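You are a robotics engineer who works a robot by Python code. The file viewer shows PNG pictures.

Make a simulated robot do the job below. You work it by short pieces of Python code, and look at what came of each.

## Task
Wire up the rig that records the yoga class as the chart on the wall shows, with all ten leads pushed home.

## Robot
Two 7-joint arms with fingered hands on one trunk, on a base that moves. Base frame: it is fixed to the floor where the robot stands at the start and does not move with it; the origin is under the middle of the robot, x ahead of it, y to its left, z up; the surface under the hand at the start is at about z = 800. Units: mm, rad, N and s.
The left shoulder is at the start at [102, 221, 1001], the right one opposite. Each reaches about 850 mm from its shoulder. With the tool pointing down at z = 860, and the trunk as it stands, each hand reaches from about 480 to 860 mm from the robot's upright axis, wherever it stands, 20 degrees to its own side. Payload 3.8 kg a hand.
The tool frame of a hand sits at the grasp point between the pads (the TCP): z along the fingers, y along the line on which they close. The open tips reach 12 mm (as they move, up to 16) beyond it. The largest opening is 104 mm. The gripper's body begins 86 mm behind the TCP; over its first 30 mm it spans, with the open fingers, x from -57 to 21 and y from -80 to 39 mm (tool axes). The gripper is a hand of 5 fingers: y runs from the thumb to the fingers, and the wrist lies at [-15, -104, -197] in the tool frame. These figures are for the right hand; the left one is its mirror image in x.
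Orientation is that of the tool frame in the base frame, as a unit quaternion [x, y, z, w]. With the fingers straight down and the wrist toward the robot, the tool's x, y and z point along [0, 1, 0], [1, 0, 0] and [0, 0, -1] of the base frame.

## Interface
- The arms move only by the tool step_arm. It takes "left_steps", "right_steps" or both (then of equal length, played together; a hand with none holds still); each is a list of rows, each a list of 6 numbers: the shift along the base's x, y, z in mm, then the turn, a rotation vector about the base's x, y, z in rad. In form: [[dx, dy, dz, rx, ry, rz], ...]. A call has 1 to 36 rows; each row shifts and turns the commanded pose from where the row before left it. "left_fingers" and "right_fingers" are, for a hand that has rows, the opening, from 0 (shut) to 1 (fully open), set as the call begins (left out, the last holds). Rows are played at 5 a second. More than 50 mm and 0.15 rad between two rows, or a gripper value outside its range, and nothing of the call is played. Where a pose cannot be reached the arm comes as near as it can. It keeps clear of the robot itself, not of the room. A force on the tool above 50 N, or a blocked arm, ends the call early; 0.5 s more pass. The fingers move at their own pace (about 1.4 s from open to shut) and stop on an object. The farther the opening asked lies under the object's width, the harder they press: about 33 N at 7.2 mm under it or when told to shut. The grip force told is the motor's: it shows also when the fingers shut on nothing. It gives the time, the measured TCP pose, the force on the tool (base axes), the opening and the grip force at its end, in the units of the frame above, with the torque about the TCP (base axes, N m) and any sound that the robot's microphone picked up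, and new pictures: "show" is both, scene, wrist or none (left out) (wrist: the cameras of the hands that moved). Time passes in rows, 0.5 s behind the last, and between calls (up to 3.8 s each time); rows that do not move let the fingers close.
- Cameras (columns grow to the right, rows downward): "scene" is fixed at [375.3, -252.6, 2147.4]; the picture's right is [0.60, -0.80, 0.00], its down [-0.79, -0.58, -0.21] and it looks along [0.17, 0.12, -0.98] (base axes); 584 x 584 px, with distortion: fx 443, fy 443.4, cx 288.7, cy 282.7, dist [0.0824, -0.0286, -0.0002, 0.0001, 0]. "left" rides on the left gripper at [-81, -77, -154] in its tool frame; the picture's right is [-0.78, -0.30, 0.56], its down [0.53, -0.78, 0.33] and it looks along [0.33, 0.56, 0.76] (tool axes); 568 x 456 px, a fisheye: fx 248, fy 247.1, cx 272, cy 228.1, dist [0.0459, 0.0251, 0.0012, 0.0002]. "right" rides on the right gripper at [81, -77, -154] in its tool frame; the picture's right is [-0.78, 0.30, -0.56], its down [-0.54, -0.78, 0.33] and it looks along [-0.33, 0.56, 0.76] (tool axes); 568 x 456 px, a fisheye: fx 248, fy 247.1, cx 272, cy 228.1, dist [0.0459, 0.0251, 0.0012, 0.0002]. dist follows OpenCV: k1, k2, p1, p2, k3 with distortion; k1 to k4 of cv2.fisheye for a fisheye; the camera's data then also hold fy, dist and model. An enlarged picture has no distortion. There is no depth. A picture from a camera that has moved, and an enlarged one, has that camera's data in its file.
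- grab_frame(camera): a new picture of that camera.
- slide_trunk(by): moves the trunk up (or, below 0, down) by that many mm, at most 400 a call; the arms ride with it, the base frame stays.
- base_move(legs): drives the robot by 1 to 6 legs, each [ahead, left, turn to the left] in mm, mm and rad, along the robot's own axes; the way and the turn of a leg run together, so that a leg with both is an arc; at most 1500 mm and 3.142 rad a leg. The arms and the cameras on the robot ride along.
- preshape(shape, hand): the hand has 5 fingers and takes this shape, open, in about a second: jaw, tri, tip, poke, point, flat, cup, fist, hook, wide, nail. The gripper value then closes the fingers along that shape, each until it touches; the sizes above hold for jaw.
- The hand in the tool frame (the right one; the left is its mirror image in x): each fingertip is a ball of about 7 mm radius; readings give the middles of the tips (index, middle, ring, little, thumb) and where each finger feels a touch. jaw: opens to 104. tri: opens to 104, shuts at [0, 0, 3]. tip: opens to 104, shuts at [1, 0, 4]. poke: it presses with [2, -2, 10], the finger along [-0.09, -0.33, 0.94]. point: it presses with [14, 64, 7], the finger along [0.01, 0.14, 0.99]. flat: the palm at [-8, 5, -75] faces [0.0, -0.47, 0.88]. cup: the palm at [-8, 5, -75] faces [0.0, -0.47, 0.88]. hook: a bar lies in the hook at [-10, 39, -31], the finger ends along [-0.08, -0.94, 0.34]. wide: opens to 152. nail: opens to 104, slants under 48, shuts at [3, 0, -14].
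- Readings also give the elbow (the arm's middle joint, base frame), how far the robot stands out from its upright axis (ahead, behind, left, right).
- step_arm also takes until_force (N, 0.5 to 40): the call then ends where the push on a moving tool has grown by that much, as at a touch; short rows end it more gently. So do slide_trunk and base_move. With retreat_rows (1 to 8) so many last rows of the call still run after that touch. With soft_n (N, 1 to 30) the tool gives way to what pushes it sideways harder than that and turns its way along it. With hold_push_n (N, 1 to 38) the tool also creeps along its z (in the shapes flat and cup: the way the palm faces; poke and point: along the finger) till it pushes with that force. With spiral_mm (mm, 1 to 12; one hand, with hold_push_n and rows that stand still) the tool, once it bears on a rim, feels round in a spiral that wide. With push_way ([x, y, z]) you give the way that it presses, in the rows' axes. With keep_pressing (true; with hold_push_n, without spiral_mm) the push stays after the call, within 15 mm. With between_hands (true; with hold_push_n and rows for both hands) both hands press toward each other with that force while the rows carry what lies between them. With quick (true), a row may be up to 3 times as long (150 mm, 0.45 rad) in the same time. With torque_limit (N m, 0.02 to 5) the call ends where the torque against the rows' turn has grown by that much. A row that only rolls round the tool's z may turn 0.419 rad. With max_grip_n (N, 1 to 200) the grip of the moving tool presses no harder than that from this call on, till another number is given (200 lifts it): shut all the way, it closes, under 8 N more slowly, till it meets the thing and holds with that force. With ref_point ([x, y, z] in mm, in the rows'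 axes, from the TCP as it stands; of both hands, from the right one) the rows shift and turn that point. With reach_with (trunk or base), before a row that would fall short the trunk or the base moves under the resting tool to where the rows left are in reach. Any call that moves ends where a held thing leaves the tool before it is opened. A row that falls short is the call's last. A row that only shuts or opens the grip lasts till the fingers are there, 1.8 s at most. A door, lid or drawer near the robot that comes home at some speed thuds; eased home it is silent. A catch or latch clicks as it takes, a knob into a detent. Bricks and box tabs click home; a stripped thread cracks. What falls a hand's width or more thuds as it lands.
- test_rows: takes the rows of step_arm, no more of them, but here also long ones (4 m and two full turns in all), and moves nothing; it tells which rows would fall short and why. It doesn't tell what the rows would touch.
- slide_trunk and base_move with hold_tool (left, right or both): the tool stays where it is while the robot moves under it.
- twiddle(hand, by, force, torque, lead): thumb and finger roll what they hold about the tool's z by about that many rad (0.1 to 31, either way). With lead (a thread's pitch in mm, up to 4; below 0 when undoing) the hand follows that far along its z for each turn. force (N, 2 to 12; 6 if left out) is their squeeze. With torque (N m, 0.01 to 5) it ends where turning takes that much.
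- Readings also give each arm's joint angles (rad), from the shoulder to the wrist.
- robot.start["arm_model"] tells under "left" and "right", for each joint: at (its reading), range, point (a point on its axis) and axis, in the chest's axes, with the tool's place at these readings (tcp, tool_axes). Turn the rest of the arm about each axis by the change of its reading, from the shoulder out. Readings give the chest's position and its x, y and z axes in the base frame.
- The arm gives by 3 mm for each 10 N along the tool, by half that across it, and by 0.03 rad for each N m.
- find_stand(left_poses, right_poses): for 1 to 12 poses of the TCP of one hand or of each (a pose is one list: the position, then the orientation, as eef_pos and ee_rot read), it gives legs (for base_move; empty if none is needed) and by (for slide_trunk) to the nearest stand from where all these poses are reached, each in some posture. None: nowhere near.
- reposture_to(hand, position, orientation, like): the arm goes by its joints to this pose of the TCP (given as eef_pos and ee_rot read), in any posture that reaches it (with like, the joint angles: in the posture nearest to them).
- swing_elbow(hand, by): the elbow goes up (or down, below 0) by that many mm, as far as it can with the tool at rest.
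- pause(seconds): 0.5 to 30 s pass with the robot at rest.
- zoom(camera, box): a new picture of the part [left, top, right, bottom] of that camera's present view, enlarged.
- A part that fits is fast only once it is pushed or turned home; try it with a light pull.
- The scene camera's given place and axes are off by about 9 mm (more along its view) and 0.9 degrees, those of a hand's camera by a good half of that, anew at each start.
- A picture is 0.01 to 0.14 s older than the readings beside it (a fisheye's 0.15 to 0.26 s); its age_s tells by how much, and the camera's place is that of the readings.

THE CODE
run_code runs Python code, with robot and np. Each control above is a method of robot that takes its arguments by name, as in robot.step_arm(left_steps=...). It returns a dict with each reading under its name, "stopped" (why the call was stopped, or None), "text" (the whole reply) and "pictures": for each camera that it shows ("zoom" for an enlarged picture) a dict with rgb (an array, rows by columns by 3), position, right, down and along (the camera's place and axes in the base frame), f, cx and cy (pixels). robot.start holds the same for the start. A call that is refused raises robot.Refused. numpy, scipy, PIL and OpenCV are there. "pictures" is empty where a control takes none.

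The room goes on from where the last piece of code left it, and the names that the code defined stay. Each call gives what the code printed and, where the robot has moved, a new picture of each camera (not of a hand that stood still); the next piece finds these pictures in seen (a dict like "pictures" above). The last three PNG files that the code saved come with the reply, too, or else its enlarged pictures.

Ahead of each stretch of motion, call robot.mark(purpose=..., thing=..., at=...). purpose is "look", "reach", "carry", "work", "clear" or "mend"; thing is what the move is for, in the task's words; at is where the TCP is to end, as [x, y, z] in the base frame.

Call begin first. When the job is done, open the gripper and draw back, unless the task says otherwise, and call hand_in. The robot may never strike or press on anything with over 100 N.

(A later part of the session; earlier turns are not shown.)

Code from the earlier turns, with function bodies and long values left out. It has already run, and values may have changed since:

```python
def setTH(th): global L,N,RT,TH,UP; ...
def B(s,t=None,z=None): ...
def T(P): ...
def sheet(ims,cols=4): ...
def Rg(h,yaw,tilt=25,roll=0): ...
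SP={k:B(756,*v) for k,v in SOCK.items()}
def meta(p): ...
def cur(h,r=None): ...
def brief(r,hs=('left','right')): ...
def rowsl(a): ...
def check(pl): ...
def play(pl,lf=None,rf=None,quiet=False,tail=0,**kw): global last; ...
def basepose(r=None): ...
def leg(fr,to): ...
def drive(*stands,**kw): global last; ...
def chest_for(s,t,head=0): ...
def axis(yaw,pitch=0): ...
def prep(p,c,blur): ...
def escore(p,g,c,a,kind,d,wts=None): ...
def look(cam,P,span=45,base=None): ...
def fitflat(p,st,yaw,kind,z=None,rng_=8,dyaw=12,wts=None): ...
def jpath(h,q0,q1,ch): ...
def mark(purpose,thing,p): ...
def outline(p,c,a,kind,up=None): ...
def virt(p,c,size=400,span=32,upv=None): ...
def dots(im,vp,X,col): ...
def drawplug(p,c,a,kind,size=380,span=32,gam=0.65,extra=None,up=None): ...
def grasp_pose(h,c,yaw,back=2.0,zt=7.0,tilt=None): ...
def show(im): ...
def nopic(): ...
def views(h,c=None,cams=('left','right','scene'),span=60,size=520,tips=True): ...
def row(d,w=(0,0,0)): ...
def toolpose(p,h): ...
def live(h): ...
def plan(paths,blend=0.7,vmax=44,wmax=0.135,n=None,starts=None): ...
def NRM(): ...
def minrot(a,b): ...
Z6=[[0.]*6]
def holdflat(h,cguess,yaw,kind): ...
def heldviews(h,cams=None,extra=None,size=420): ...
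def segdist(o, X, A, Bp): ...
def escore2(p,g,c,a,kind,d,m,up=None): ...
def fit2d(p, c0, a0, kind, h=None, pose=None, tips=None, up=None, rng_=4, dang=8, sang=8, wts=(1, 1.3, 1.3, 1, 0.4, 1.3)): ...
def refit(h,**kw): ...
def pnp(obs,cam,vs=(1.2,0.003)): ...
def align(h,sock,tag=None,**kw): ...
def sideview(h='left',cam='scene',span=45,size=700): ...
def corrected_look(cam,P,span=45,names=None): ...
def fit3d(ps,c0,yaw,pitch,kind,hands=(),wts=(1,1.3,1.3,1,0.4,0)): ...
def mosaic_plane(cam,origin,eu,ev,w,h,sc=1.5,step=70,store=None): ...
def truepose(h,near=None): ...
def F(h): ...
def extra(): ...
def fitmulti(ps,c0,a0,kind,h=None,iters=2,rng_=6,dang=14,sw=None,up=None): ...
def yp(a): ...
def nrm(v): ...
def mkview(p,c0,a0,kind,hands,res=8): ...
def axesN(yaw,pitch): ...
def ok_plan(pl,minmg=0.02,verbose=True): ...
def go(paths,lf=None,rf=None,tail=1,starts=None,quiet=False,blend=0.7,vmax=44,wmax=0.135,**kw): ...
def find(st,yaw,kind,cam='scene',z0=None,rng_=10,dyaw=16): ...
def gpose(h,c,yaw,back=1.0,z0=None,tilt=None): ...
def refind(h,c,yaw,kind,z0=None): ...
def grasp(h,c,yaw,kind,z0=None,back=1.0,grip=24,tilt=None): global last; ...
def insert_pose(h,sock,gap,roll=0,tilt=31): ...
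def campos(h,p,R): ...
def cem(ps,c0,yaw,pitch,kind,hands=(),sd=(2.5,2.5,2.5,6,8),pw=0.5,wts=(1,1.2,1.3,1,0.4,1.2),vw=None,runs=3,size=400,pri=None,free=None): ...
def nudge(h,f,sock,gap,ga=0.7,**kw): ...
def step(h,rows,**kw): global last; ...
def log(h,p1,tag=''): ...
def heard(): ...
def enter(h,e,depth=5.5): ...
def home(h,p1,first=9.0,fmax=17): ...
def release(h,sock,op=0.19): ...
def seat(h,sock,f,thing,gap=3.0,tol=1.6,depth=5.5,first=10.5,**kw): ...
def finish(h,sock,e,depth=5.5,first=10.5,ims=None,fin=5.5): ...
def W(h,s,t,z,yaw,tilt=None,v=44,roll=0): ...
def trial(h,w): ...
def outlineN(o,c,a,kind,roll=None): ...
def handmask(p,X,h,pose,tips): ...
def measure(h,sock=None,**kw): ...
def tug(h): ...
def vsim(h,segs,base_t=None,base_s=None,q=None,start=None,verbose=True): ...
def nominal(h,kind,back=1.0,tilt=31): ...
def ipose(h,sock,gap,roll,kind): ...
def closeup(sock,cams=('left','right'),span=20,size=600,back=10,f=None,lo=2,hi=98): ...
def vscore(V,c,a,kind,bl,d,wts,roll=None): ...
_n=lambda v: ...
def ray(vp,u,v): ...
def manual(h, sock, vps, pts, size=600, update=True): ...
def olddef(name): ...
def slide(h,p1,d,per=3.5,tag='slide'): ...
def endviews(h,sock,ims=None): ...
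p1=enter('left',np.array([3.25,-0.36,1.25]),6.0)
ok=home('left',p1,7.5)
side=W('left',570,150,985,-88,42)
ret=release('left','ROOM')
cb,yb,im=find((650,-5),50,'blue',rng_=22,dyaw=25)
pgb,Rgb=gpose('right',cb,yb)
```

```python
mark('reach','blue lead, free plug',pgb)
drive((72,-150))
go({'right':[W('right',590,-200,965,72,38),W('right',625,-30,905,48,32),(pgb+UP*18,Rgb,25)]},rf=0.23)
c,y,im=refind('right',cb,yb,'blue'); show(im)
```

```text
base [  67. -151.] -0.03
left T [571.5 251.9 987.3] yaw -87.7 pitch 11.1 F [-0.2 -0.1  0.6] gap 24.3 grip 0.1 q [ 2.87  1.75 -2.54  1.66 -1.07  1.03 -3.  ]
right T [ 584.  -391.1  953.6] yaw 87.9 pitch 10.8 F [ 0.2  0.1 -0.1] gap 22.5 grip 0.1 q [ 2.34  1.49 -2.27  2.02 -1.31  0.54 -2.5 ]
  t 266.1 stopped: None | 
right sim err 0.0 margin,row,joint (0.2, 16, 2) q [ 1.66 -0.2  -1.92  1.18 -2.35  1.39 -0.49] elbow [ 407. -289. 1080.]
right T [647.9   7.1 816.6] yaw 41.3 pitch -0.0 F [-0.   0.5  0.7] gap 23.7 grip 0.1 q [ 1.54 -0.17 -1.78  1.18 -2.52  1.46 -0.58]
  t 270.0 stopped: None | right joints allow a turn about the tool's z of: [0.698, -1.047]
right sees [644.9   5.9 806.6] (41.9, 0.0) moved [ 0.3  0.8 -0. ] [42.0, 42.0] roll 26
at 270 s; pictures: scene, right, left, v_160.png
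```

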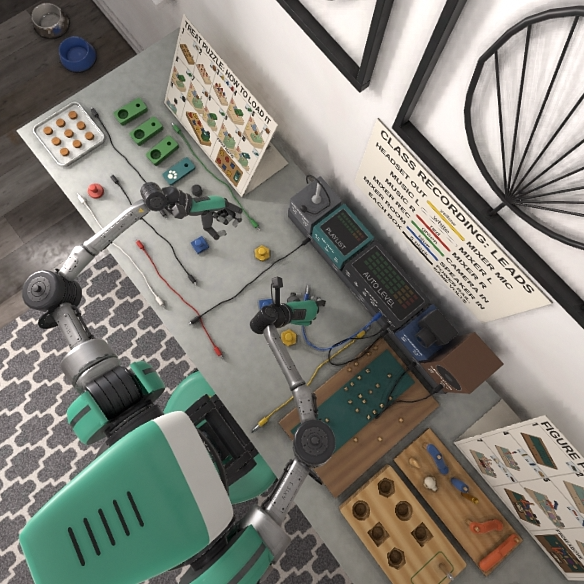

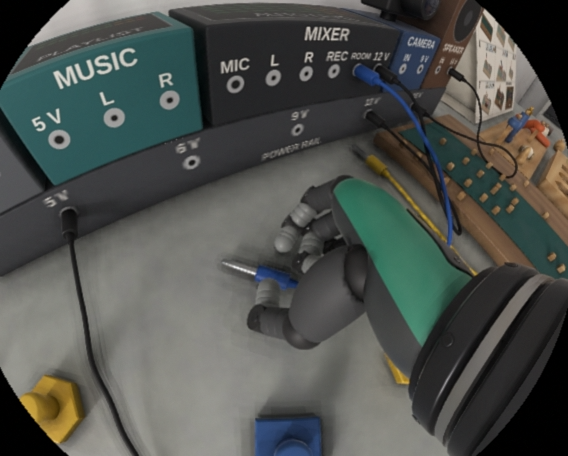

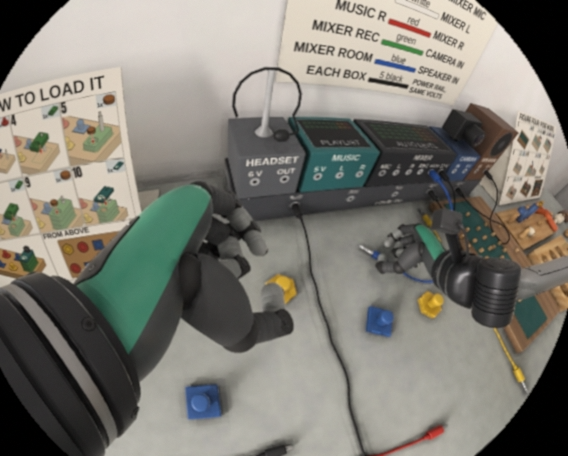

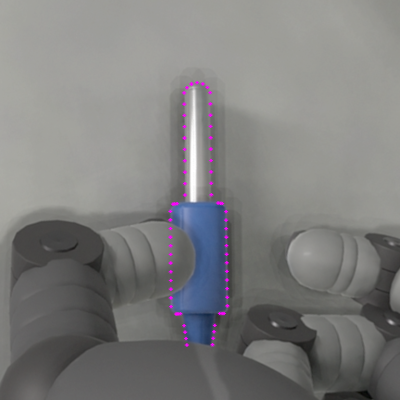

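```python
grasp('right',c,y,'blue')
pi_,Ri=insert_pose('right','SIN',12,roll=-13)
print(T(pi_),campos('right',pi_,Ri))
p0,R0=live('right')
w=[(p0+UP*16,R0,9),W('right',640,-15,880,38,31,30),W('right',630,-150,975,22,33),W('right',640,-310,965,5,32,roll=-8),(pi_-N*28+UP*22,Ri,30),(pi_+UP*2,Ri,12)]
wl=[W('left',575,240,987,-88,42,3),W('left',590,0,950,-88,42)]
mark('carry','blue lead to SPEAKER IN',pi_)
pl=plan({'right':w,'left':wl}); 
for i in range(0,len(pl['left']['P']),3): print(T(pl['left']['P'][i]).round(),T(pl['right']['P'][i]).round())
```

```text
touch [ 0.8 -1.1 -0.5] [-0.   0.3  0.4] [[-3.5, 21.4, -7.6], [-11.8, -0.2, -24.1], None, None, [-0.9, -22.0, -6.1]] []
touch [ 1.1 -1.  -0.5] [ 0.2 -0.4  2.4] [[-2.9, 21.8, -8.0], None, None, None, [-2.2, -22.0, -6.4]] []
shut [ 1.  -1.1 -1. ] [ 0.2 -0.2  2.7] gap 10.8 grip 24.0 [  4.2  10.1 -13.8   2.5 -15.5 -16. ] [[1.7, 7.2, -10.7], [-11.5, 5.5, -25.3], None, None, [2.7, -9.5, -13.8]] []
[ 716.58 -375.14  889.62] [ 710.84 -249.31 1052.36]
[570. 252. 989.] [648.   6. 795.]
[571. 250. 989.] [647.   4. 812.]
[573. 246. 988.] [639. -29. 887.]
[575. 235. 986.] [ 632. -131.  959.]
[579. 174. 977.] [ 637. -254.  968.]
[584.  96. 965.] [ 665. -343.  938.]
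[589.  22. 953.] [ 702. -375.  902.]
[590.   0. 950.] [ 717. -375.  892.]
at 275 s; pictures: scene, right
```

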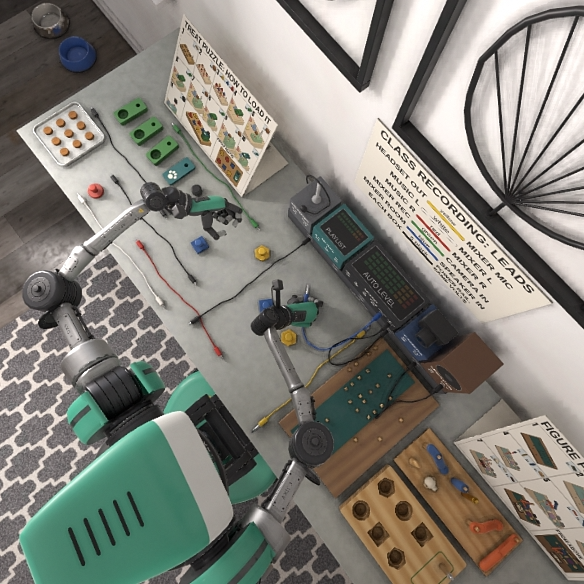

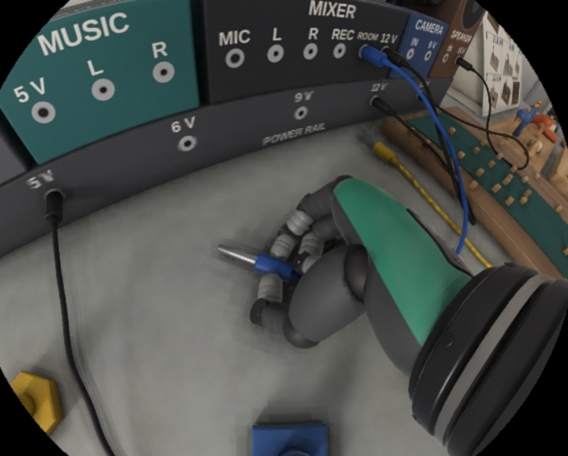

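```python
go({'right':w,'left':wl},tail=2)
f=measure('right','SIN',sd=(1.3,1.3,1.6,3,6))
show(sheet(f['ims'],3))
```

```text
right sim err 0.0 margin,row,joint (0.22, 2, 2) q [ 1.96  0.38 -2.13  1.44 -2.15  1.67 -0.36] elbow [ 406. -461. 1159.]
left sim err 23.0 margin,row,joint (0.0, 0, 7) q [ 1.23  1.32 -1.11  2.11 -1.78  0.67 -2.05] elbow [ 223.  344. 1078.]
right T [ 717.3 -374.1  890.5] yaw -0.1 pitch -1.8 F [-0.9  1.  -0.5] gap 7.0 grip 10.7 q [ 1.93  0.39 -2.1   1.44 -2.19  1.68 -0.37]
left T [590.    0.8 951.1] yaw -87.7 pitch 11.1 F [-0.2 -0.5 -1. ] gap 24.3 grip 0.0 q [ 2.17  1.31 -2.13  2.1  -1.7   0.46 -1.98]
  t 279.5 stopped: None | left_mean force: [-0.06, 0.32, 0.05] | right_mean force: [0.25, -0.39, 0.1] | right_touch: [[3.9, 5.8, -13.3], -, -, -, [3.6, -8.2, -14.8]] | left joints allow a turn about the tool's z of: [0.175, -5.76] | right joints allow a turn about the tool's z of: [3.84, -1.396]
right rings [3, None, 8] scores [93.6, 88.1, 85.3] change [ 0.8 -1.   0.5] yaw,pitch (3.3, 2.4) was (0.4, 0.1) in hand [  3.9  -0.4 -11.1] [ 0.9  -0.04  0.44]
   socket - tip (s,t,z) [11.1  -2.19 -1.96]
at 280 s; pictures: scene, right, left, v_164.png
```

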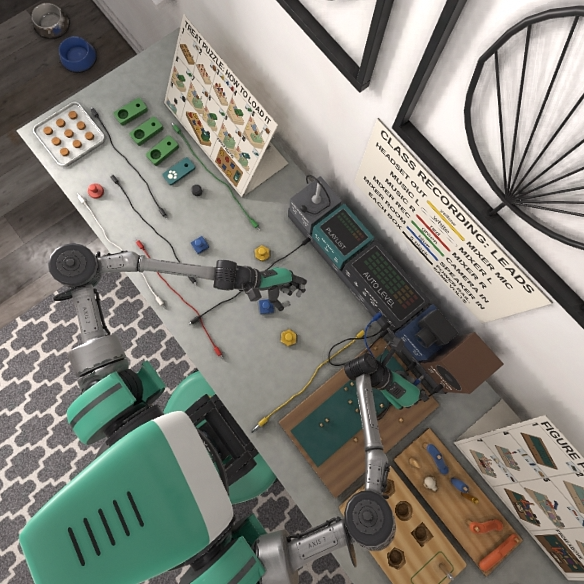

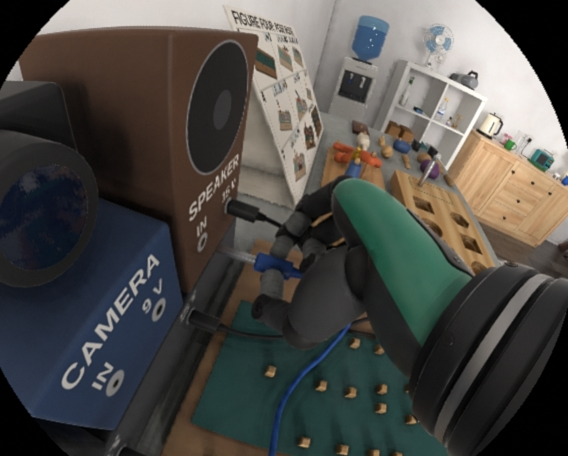

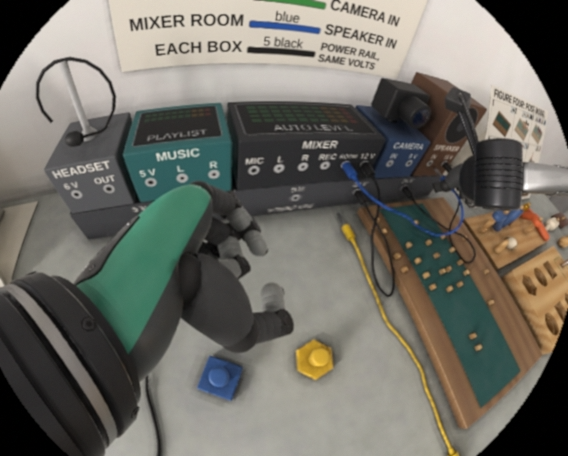

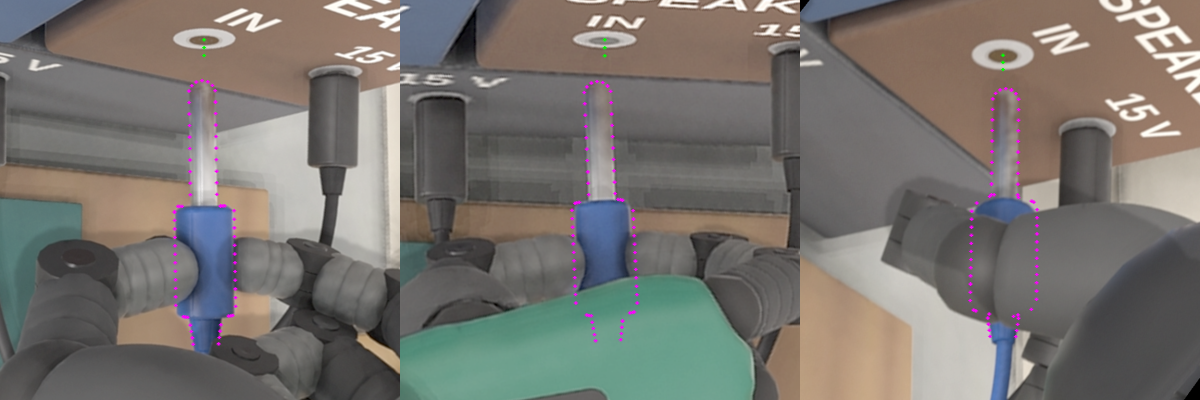

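```python
mark('work','blue lead into SPEAKER IN',f['tp']+N*(f['e'][0]+30))
nudge('right',f,'SIN',3.0,0.85)
f=measure('right','SIN',sd=(1,1,1,2,2))
vps=closeup('SIN',cams=('right','scene','left'),back=14,span=24,size=480)
```

```text
right T [ 725.5 -372.1  889. ] yaw -2.3 pitch -3.8 F [-1.5  0.4 -0.1] gap 7.0 grip 11.2 q [ 1.9   0.35 -2.09  1.33 -2.15  1.69 -0.41]
  t 280.9 stopped: None | left_mean force: [0.15, 0.23, -0.03] | right_mean force: [0.35, -0.08, 0.03] | right_touch: [[3.9, 4.6, -12.9], -, -, -, [2.4, -8.5, -14.8]] | right joints allow a turn about the tool's z of: [3.84, -2.269]
right rings [3, None, 8] scores [89.1, 89.4, 77.8] change [-0.1  0.1  0.2] yaw,pitch (1.3, 0.5) was (0.8, 0.4) in hand [  3.9  -0.5 -11.3] [ 0.9  -0.05  0.44]
   socket - tip (s,t,z) [ 1.98 -0.47  0.08]
at 281 s; pictures: scene, right, v_170.png
```

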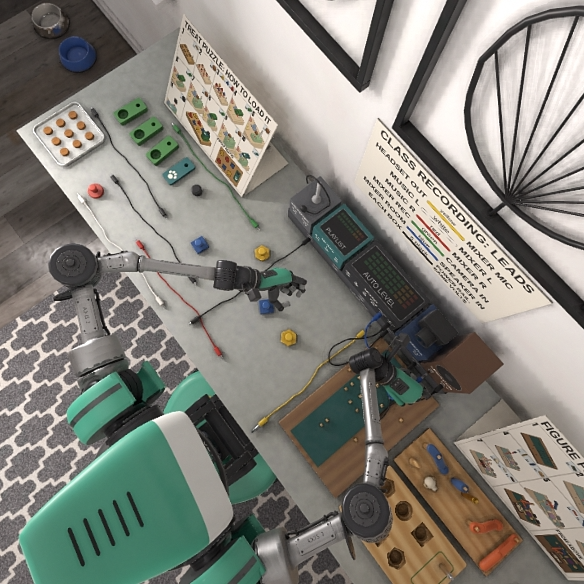

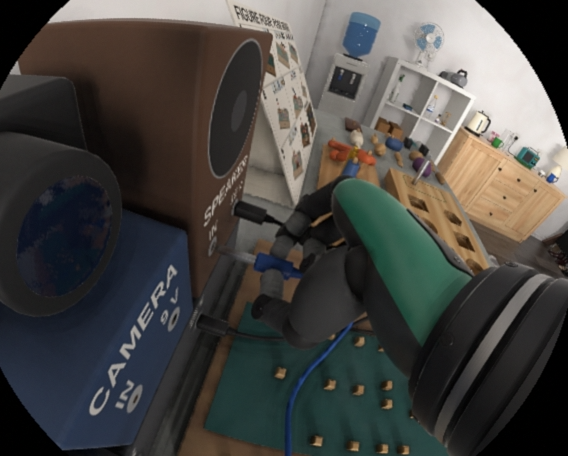

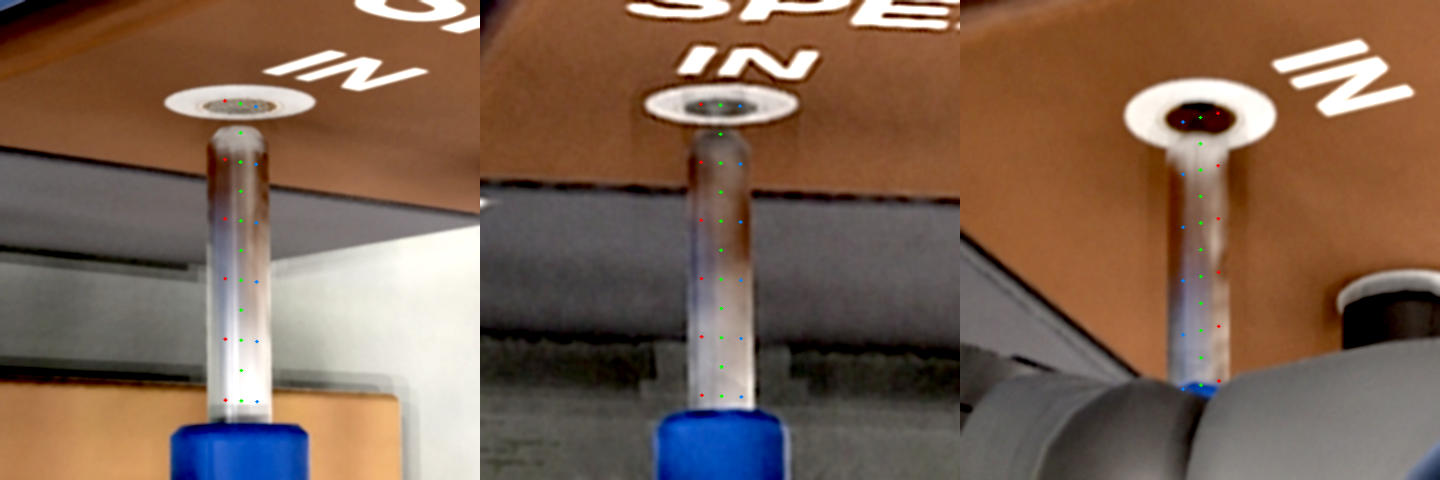

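```python
def finish_long(h,sock,e):
    assert 'every row' in robot.test_rows(**{h+'_steps':[row(NRM()*23)]*2})['text']
    p1=enter(h,e,7.0); ok=False
    good=lambda fx: -F(h)[0]<fx and np.linalg.norm(F(h)[1:])<4.5
    if good(4.5):
        slide(h,p1,20,4.0)
        if good(11):
            ok=home(h,p1,9.5)
            if ok: ok=tug(h)>1.0
    endviews(h,sock); print('SEATED' if ok else 'NOT SEATED'); return ok,p1
ok,p1=finish_long('right','SIN',np.array([2.1,-0.3,0.0]))
```

```text
enter 9.1 [ 7.8 -1.6  1. ] F [ 0.1  0.2 -0.4] gap 7.0 grip 10.8 [  4.2  10.1 -13.8   3.1 -13.1 -15.4] []
slide 20.0 [22.3 -2.9  0.7] F [-9.8 -0.6 -0.4] gap 7.5 grip 23.6 [  4.2  10.1 -13.8   2.8 -12.  -15.8] []
push [34.2 -1.5 -0.4] F [-9.4 -0.  -0.4] gap 7.6 grip 24.2 [  4.2  10.1 -13.8   0.9 -11.8 -16.7] ['heard: snap']
tug [-3.4  0.4  0.8] F [ 4.5 -0.1 -0.3] gap 6.2 grip 23.9 [  3.7   9.1 -14.4   3.5 -13.1 -16.4] []
SEATED
at 287 s; pictures: scene, right, v_171.png
```

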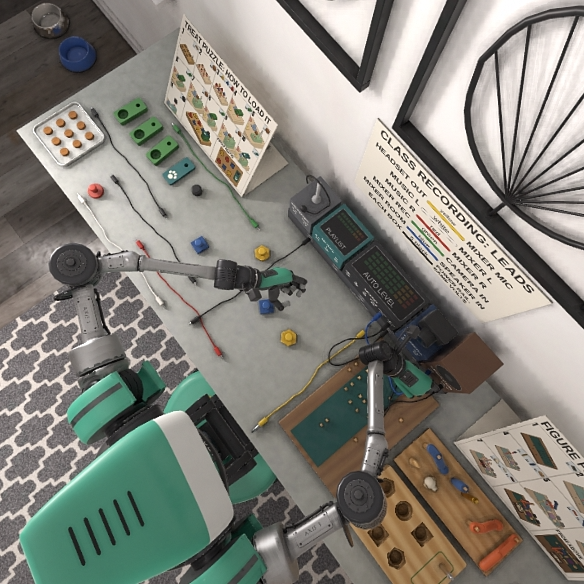

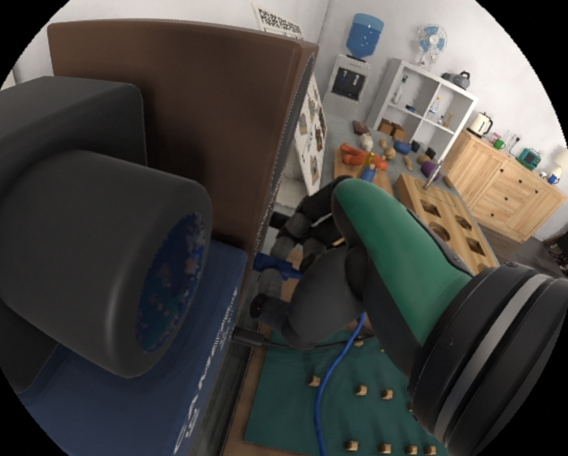

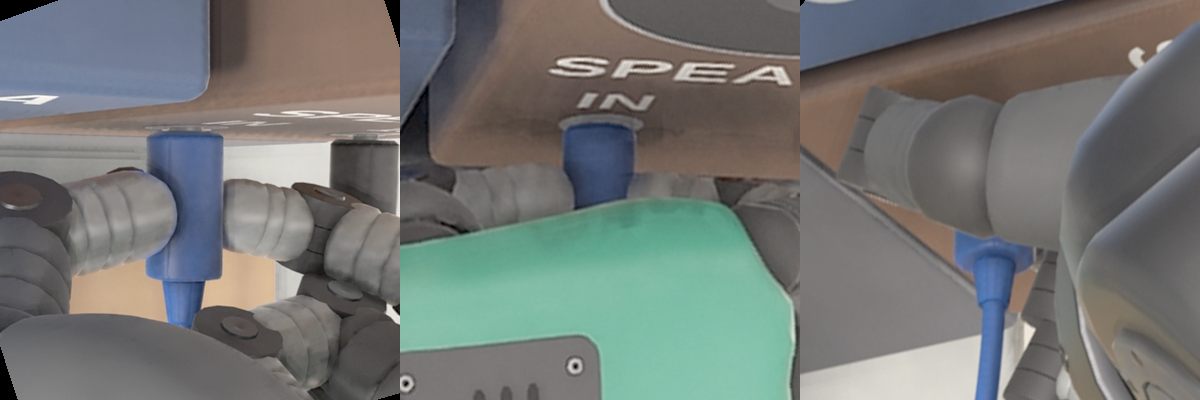

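```python
cc,yc,im=find((405,272),-90,'black',rng_=10,dyaw=14); show(im)
pgc,Rgc=gpose('left',cc,yc)
app=[W('left',470,180,915,-88,35),(pgc+UP*18,Rgc,25)]
trial('left',app)
trial('left',app+[(pgc,Rgc),W('left',405,285,890,-85,45,30),W('left',410,350,1090,-65,74),W('left',430,380,1280,-55,85),W('left',560,250,1290,-65,85)])
```

```text
scene black [406.6 270.8 806.2] -89.8 score 36.9
left sim err 113.2 margin,row,joint (0.0, 7, 7) q [ 2.48  2.42 -2.28  1.99 -1.47  1.12 -3.  ] elbow [ -8. 277. 965.]
    14 left hand would fall short: row 9, 10, 11, 12, 13 (row 9: joint 7 at its end (1 is at the shoulder); short by 6.0 mm and 0.0 rad; 
left sim err 114.7 margin,row,joint (0.0, 7, 7) q [ 1.8   1.78 -1.11  1.77 -0.72  0.73 -2.27] elbow [  96.  359. 1128.]
    31 left hand would fall short: row 9, 10, 11, 12, 13 (row 9: joint 7 at its end (1 is at the shoulder); short by 8.0 mm and 0.0 rad;
at 287 s; pictures: scene, v_172.png
```

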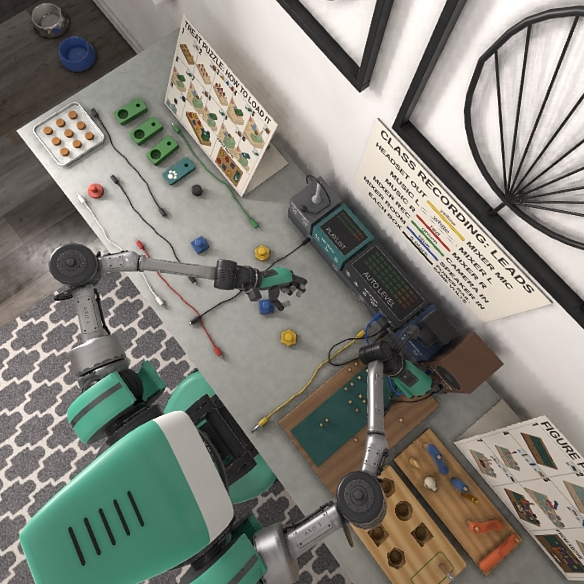

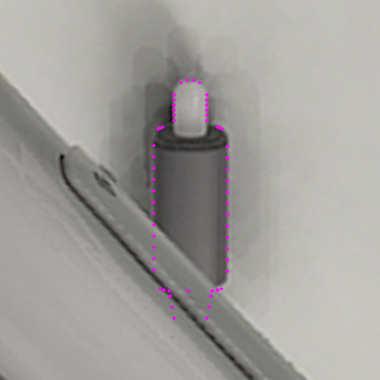

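```python
obs=W('right',585,-385,965,86,42)
mark('clear','blue lead at SPEAKER IN',obs[0])
ret=release('right','SIN',0.17)
go({'right':ret+[W('right',650,-365,975,35,36,roll=-5),obs]},tail=0)
mark('reach','black lead for 9 V, right plug',pgc)
drive((35,50))
go({'left':[W('left',450,245,900,-89,35),(pgc+UP*18,Rgc,25)]},lf=0.22)
c,y,im=refind('left',cc,yc,'black'); show(im)
```

```text
released [0.4 0.7 0.4] 17.9 []
right sim err 0.0 margin,row,joint (0.3, 12, 4) q [ 1.4   1.51 -1.26  2.06 -1.45  0.62 -2.36] elbow [ 175. -664. 1108.]
right T [ 585.9 -384.8  966.3] yaw 86.1 pitch 11.1 F [-0.9  0.3 -0.5] gap 17.9 grip 0.0 q [ 2.23  1.49 -2.13  2.05 -1.39  0.56 -2.38]
  t 291.8 stopped: None | right joints allow a turn about the tool's z of: [5.76, -0.175]
base [34.8 43.6] -0.08
left T [558.5 198.5 950.2] yaw -88.0 pitch 10.9 F [-0.5  0.7 -0.5] gap 24.3 grip 0.0 q [ 2.17  1.31 -2.13  2.1  -1.69  0.46 -2.  ]
right T [ 553.9 -186.6  966. ] yaw 86.3 pitch 11.0 F [-0.1  0.6 -1. ] gap 17.9 grip 0.0 q [ 2.23  1.49 -2.13  2.05 -1.39  0.56 -2.38]
  t 294.0 stopped: None | 
left sim err 0.0 margin,row,joint (0.07, 6, 4) q [ 1.04  1.77 -1.48  2.42 -2.4   0.3  -1.83] elbow [  78.  558. 1136.]
left T [407.2 264.7 817.6] yaw -89.9 pitch 0.0 F [ 0.2 -0.5  0.6] gap 24.3 grip 0.0 q [ 1.83  1.82 -2.21  2.42 -2.19  0.42 -2.14]
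  t 296.4 stopped: None | left joints allow a turn about the tool's z of: [0.0, -5.76]
left sees [408.1 270.2 806.2] (-90.0, -0.2) moved [ 1.5 -0.6 -0. ] [25.9, 25.6] roll 23
at 296 s; pictures: scene, right, left, v_173.png
```

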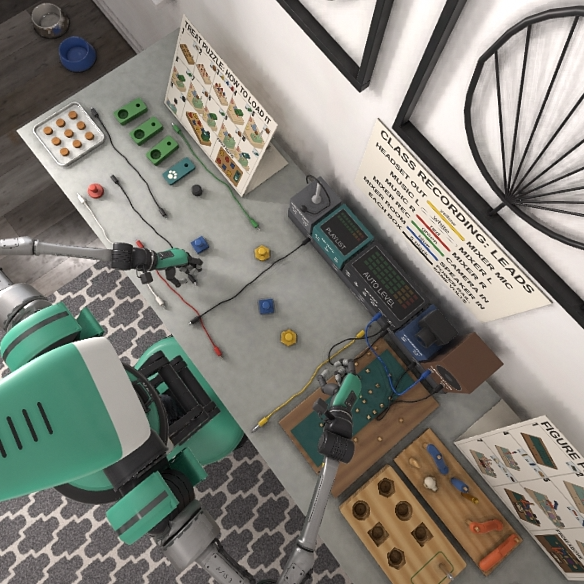

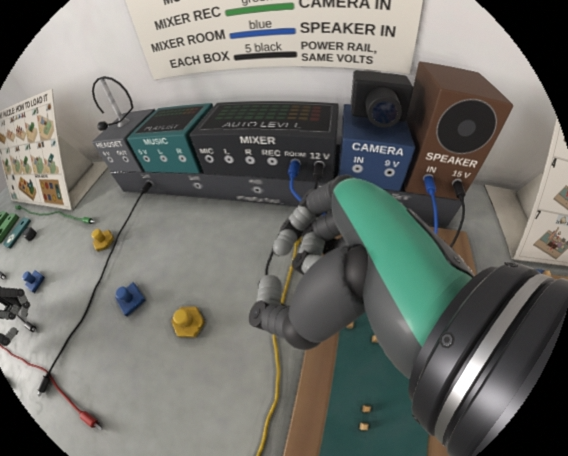

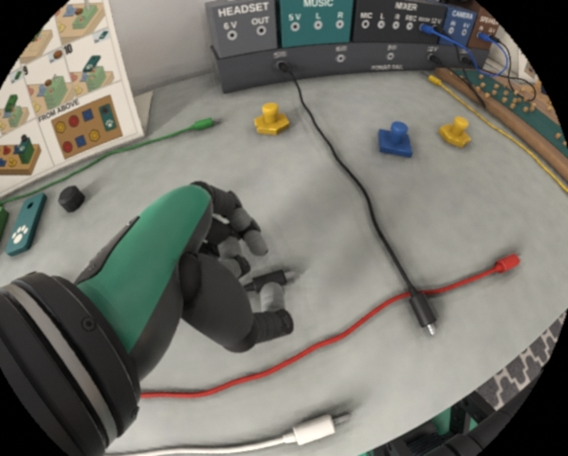

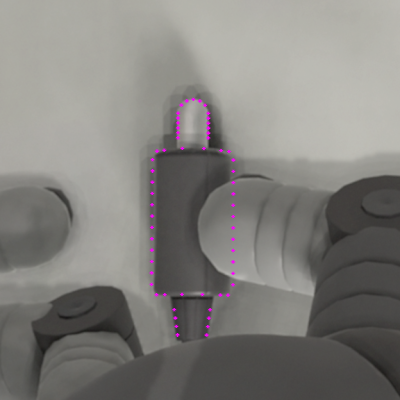

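```python
grasp('left',c,y,'black')
p0,R0=live('left')
w1=[(p0+UP*16,R0,9),W('left',410,285,890,-88,45,30),W('left',415,365,1095,-76,76),W('left',432,440,1290,-70,88),W('left',610,384,1305,-68,88,32)]
pi_,Ri=ipose('left','C9',14,-10,'black')
w2=[W('left',648,-70,1232,-70,88,25),W('left',648,-150,1165,-66,76,26),W('left',635,-280,1040,-40,52,36,roll=-4),(pi_-N*35+UP*25,Ri,36),(pi_+UP*1,Ri,14)]
(s0,t0),_=basepose(); off=B(s0-72,t0+400,0)
ph,Rh=ipose('left','C9',-20,-10,'black')
trial('left',w1)
trial('left',w1+[(w[0]+off,)+w[1:] for w in w2+[(ph,Rg('left',0,22,-10))]])
```

```text
touch [-1.   0.6 -0.7] [0.2 0.2 1.4] [[2.4, 21.5, -8.5], [12.2, 0.6, -24.0], None, None, [2.6, -22.6, -7.3]] []
shut [-1.3  1.9 -1.2] [0.4 0.1 2.8] gap 9.0 grip 20.1 [ -4.5  10.  -13.7  -3.  -13.8 -15.2] [[-3.8, 5.5, -13.0], [7.8, 15.1, -25.4], None, None, [-1.6, -8.9, -12.6]] []
left sim err 1.1 margin,row,joint (0.0, 7, 7) q [ 1.62  1.47 -0.93  1.65 -0.93  0.64 -2.11] elbow [ 155.  553. 1130.]
    23 every row is in reach | left fingertips at the last pose, as now bent (base frame): [[697.0, 230.0, 1308.0], [679.0, 262.0, 1297.0],
left sim err 1.2 margin,row,joint (0.0, 7, 7) q [ 1.81  0.1  -1.86  0.91 -1.91  1.53 -0.57] elbow [ 392.  266. 1130.]
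    45 every row is in reach | left fingertips at the last pose, as now bent (base frame): [[742.0, -48.0, 900.0], [717.0, -50.0, 929.0], [
at 300 s; pictures: scene, left
```

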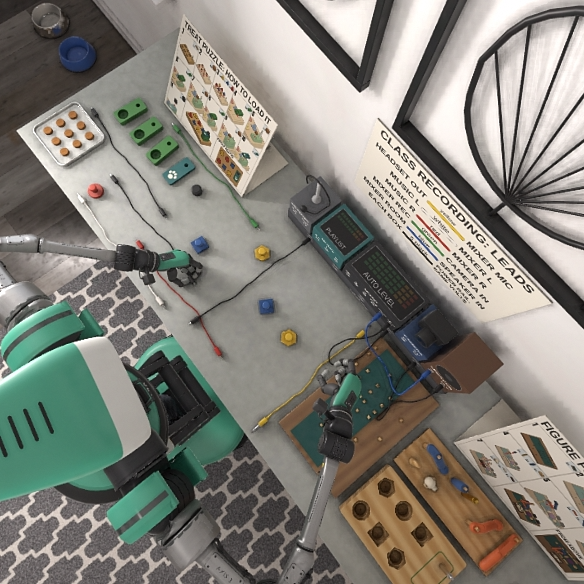

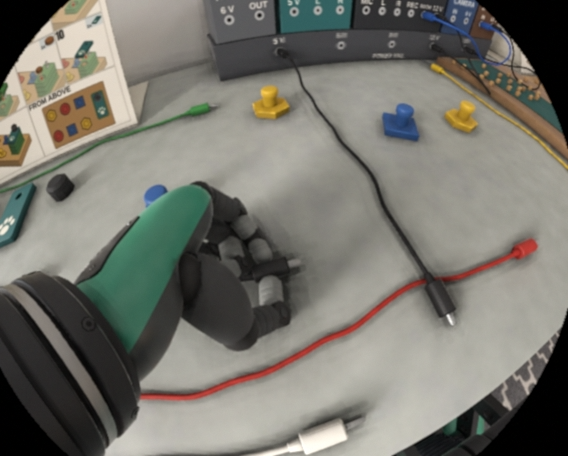

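```python
mark('carry','black lead to CAMERA 9V',pi_)
go({'left':w1},tail=0,blend=1.0)
drive((72,-400))
def hangview(P,cams=('scene','right')):
    ims=[]
    for cam in cams:
        p=look(cam,P,span=110)
        if p is None: continue
        im,vp=virt(p,P,480,110,upv=N if cam=='scene' else UP); dots(im,vp,[P,P-UP*45,P-UP*90],(255,0,0)); ims.append(im)
    h=[k for k in('left','right') if cur(k)[0][2]>1150][0]; pp=cur(h)[0]; p=look(h,pp,50); ims.append((255*(virt(p,pp,480,50,upv=UP)[0]/255.)**0.7).astype('uint8'))
    show(sheet(ims,3))
hangview(B(635,-25,890))
```

```text
left sim err 0.9 margin,row,joint (0.0, 7, 7) q [ 1.6   1.47 -0.9   1.65 -0.93  0.65 -2.11] elbow [ 155.  552. 1129.]
left T [ 610.   384.2 1303.7] yaw -68.1 pitch 56.8 F [-0.1 -0.5  0.5] gap 6.2 grip 11.0 q [ 1.89  1.48 -1.22  1.65 -0.87  0.62 -2.15]
  t 305.4 stopped: None | left_touch: [[-5.0, 4.6, -12.3], -, -, -, [-3.7, -8.1, -13.8]] | left joints allow a turn about the tool's z of: [0.175, -1.745]
base [  69.2 -397.1] 0.32
left T [ 643.3  -53.4 1302.9] yaw -67.4 pitch 56.9 F [-0.4 -0.1  0.3] gap 5.9 grip 10.5 q [ 1.89  1.48 -1.22  1.65 -0.87  0.62 -2.15]
right T [ 593.1 -626.6  971.2] yaw 86.7 pitch 11.0 F [-0.   0.1  0. ] gap 17.9 grip 0.0 q [ 2.23  1.49 -2.12  2.05 -1.39  0.58 -2.38]
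  t 308.8 stopped: None | left_touch: [[-4.5, 5.1, -13.1], -, -, -, [-2.8, -8.3, -14.0]]
at 309 s; pictures: scene, right, left, v_174.png
```

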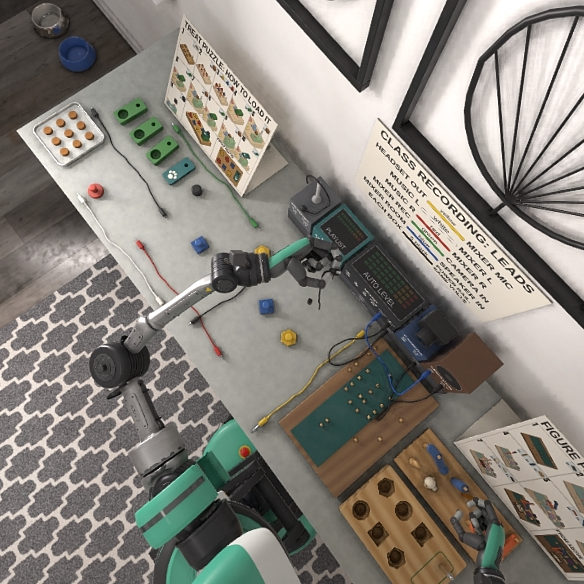

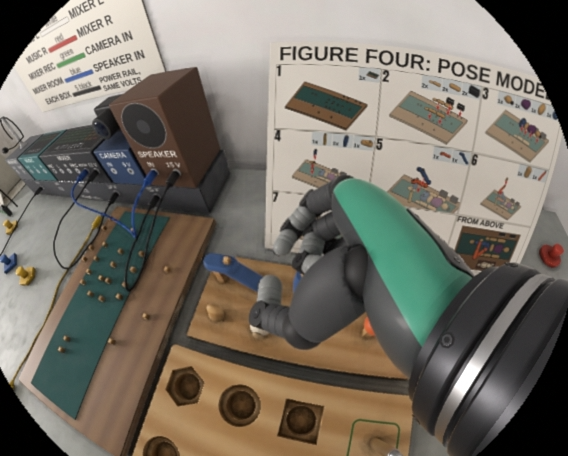

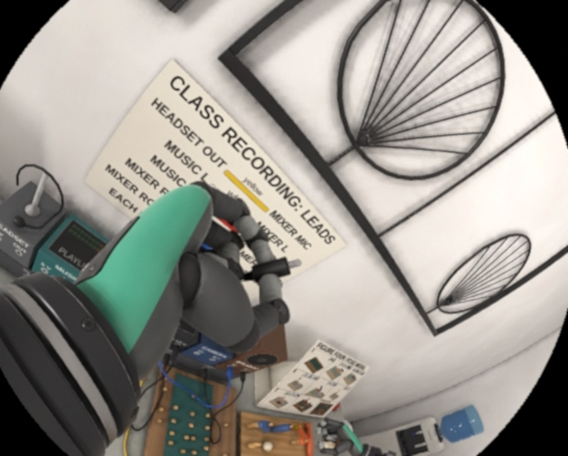

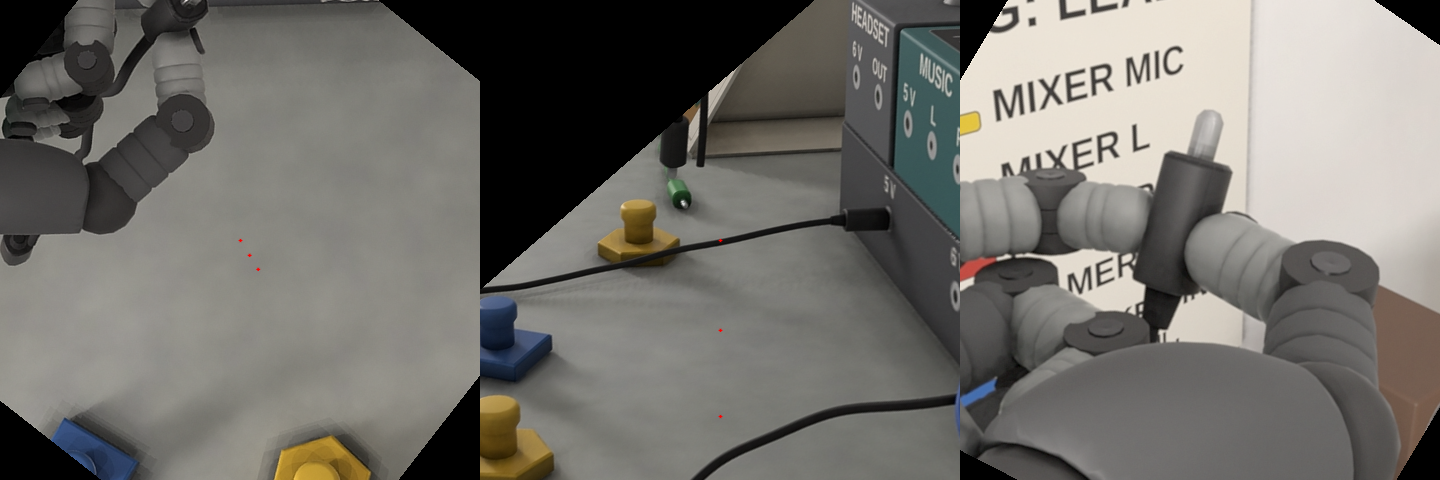

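```python
hangview(B(635,-25,890))
```

```text
at 313 s; pictures: v_175.png
```

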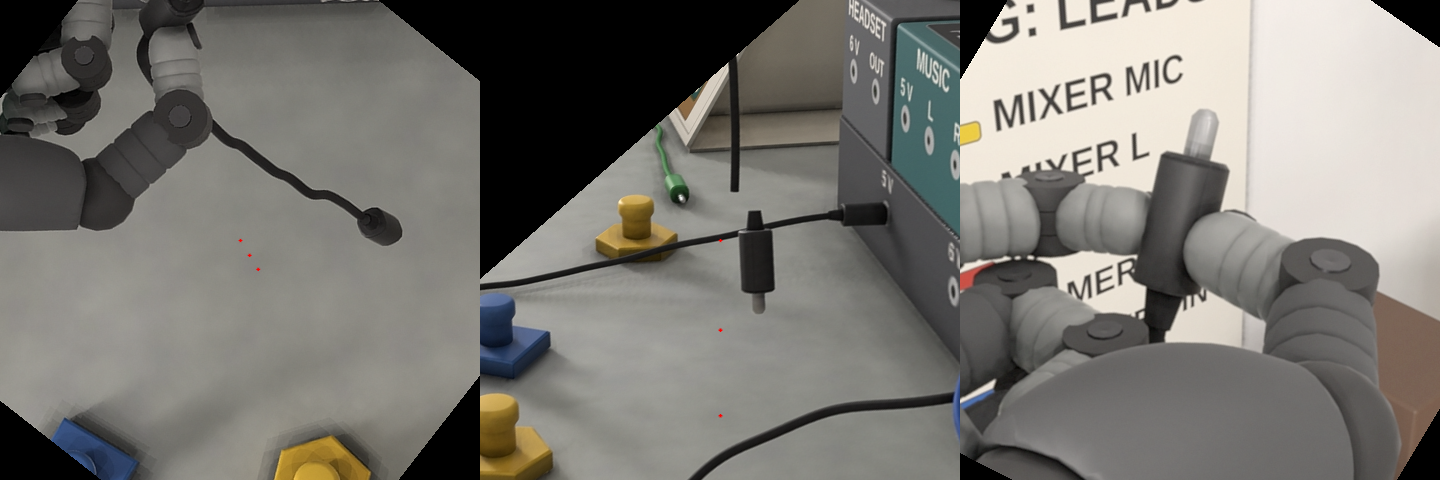

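```python
w2=[W('left',660,-55,1250,-70,88,20),W('left',660,-60,1218,-70,88,7),W('left',655,-145,1165,-66,76,26),W('left',640,-275,1040,-40,52,36,roll=-4),(pi_-N*35+UP*25,Ri,36),(pi_+UP*0,Ri,14)]
go({'left':w2},tail=2)
f=measure('left','C9',sd=(1.3,1.3,1.6,3,6))
print(campos('left',*cur('left')))
show(sheet(f['ims'],3))
```

```text
left sim err 0.0 margin,row,joint (0.26, 17, 4) q [ 1.86  0.23 -1.9   1.26 -1.99  1.55 -0.29] elbow [ 424. -137. 1141.]
left T [ 735.5 -312.2  888.5] yaw -0.3 pitch -1.9 F [ 0.  -0.4 -0.9] gap 6.3 grip 10.2 q [ 1.64  0.26 -1.55  1.26 -2.3   1.72 -0.4 ]
  t 323.7 stopped: None | left_mean force: [-0.52, 0.5, -0.22] | left_touch: [[-3.2, 5.6, -11.9], -, -, -, [-3.2, -7.8, -13.0]] | right_mean force: [-0.05, 0.46, 0.23] | left joints allow a turn about the tool's z of: [1.396, -4.189]
left rings [5, None, 1] scores [58.8, 59.0, 59.0] change [ 1.1 -0.4 -0.6] yaw,pitch (-0.6, 5.8) was (0.2, 0.2) in hand [ -3.7  -1.8 -10.2] [-0.92 -0.03  0.4 ]
   socket - tip (s,t,z) [12.46  2.39  0.04]
[ 730.07 -364.43 1087.47]
at 324 s; pictures: scene, left, v_179.png
```

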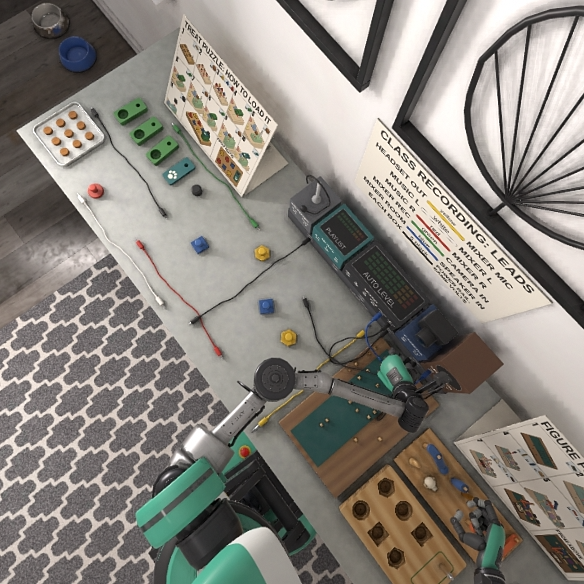

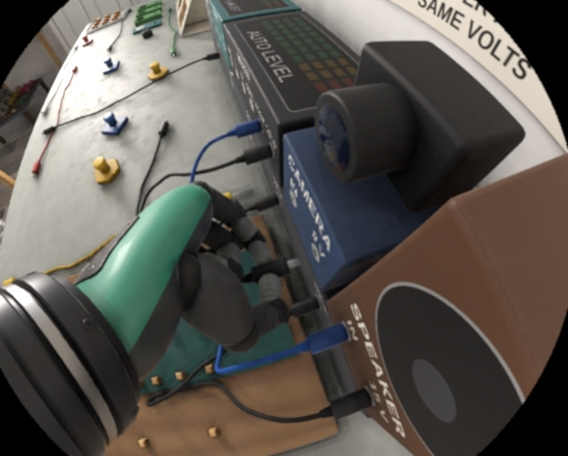

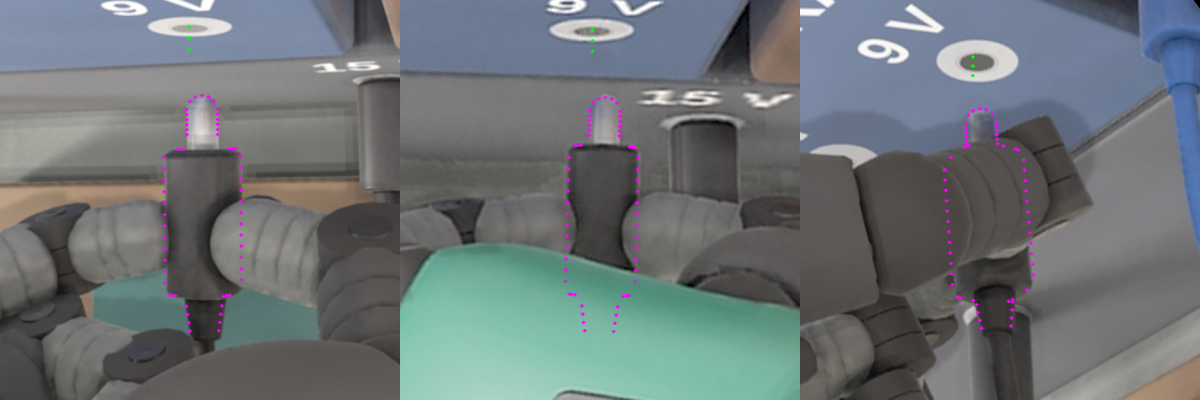

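```python
exec(olddef('corrected_look')[-1][1].replace('len(obs)>=2','len(obs)>=1'))
f=measure('left','C9',sd=(1,1,1.3,2,3))
mark('work','black lead into CAMERA 9V',f['tp']+N*(f['e'][0]+9.5))
nudge('left',f,'C9',3.0,0.8)
f=measure('left','C9',sd=(1,1,1,2,2))
vps=closeup('C9',cams=('left','scene','right'),back=10,span=20,size=480)
```

```text
left rings [5, None, 1] scores [64.7, 64.6, 64.7] change [ 0.1  0.  -0. ] yaw,pitch (-0.6, 6.3) was (-0.6, 5.8) in hand [ -3.7  -1.8 -10.2] [-0.92 -0.03  0.39]
   socket - tip (s,t,z) [12.41  2.38 -0.13]
left T [ 742.4 -311.5  891.3] yaw 0.5 pitch -6.7 F [ 1.2 -0.1 -0.8] gap 6.3 grip 10.8 q [ 1.65  0.2  -1.53  1.11 -2.24  1.72 -0.5 ]
  t 325.1 stopped: None | left_mean force: [0.72, 0.0, -0.12] | left_touch: [[-2.5, 5.6, -12.4], -, -, -, [-2.8, -7.9, -12.6]] | right_mean force: [0.09, 0.06, -0.11] | left joints allow a turn about the tool's z of: [3.142, -0.873]
left rings [0, None, 1] scores [58.5, 58.5, 58.5] change [0.7 0.1 0.1] yaw,pitch (0.4, 2.2) was (0.0, 1.5) in hand [ -3.7  -2.  -10.2] [-0.92 -0.03  0.38]
   socket - tip (s,t,z) [ 3.28 -0.2  -2.48]
at 325 s; pictures: scene, left, v_188.png
```

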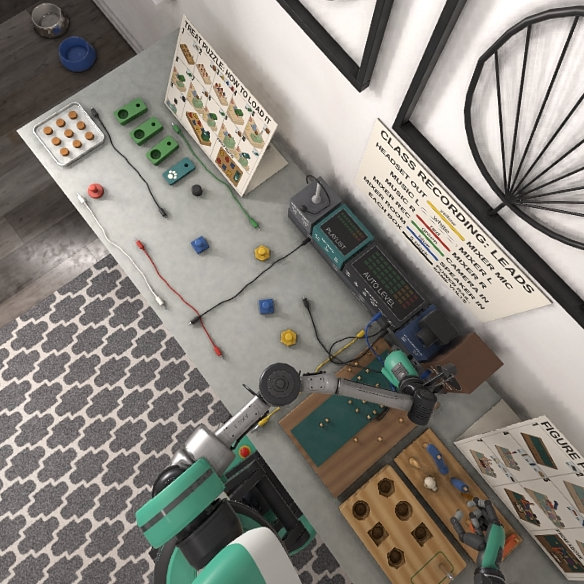

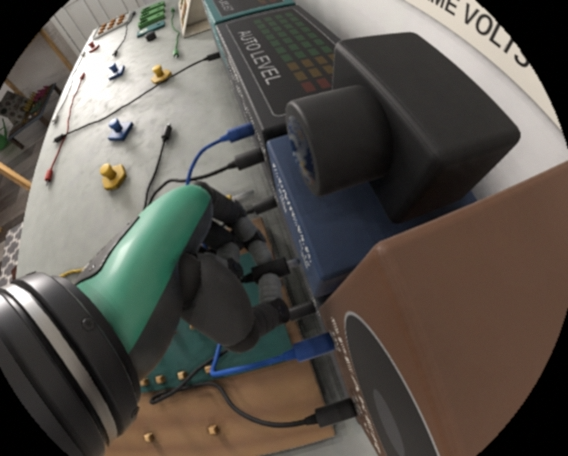

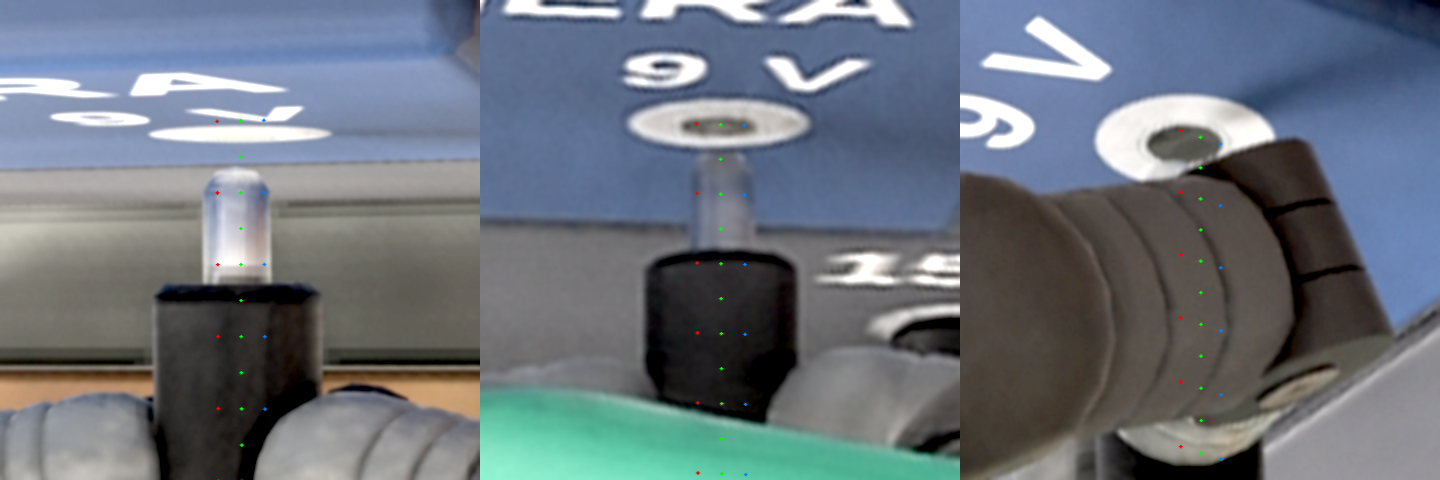

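```python
ok=finish('left','C9',np.array([2.9,0.0,-1.5]))
```

```text
enter 8.4 [ 6.7  2.1 -3.2] F [-4.7  0.1 -0.2] gap 6.3 grip 23.8 [ -4.    9.  -14.1  -2.4 -13.5 -15.7] []
push [14.3  2.6 -2.6] F [-13.9  -0.1  -0.4] gap 6.4 grip 23.8 [ -3.    9.2 -13.3  -1.6 -12.2 -15.7] ['heard: snap']
tug [-2.7 -1.2  1.4] F [ 6.5 -0.8  0.4] gap 5.5 grip 24.8 [ -3.9   8.9 -14.   -3.8 -12.7 -15.2] []
SEATED
at 329 s; pictures: scene, left, v_189.png
```

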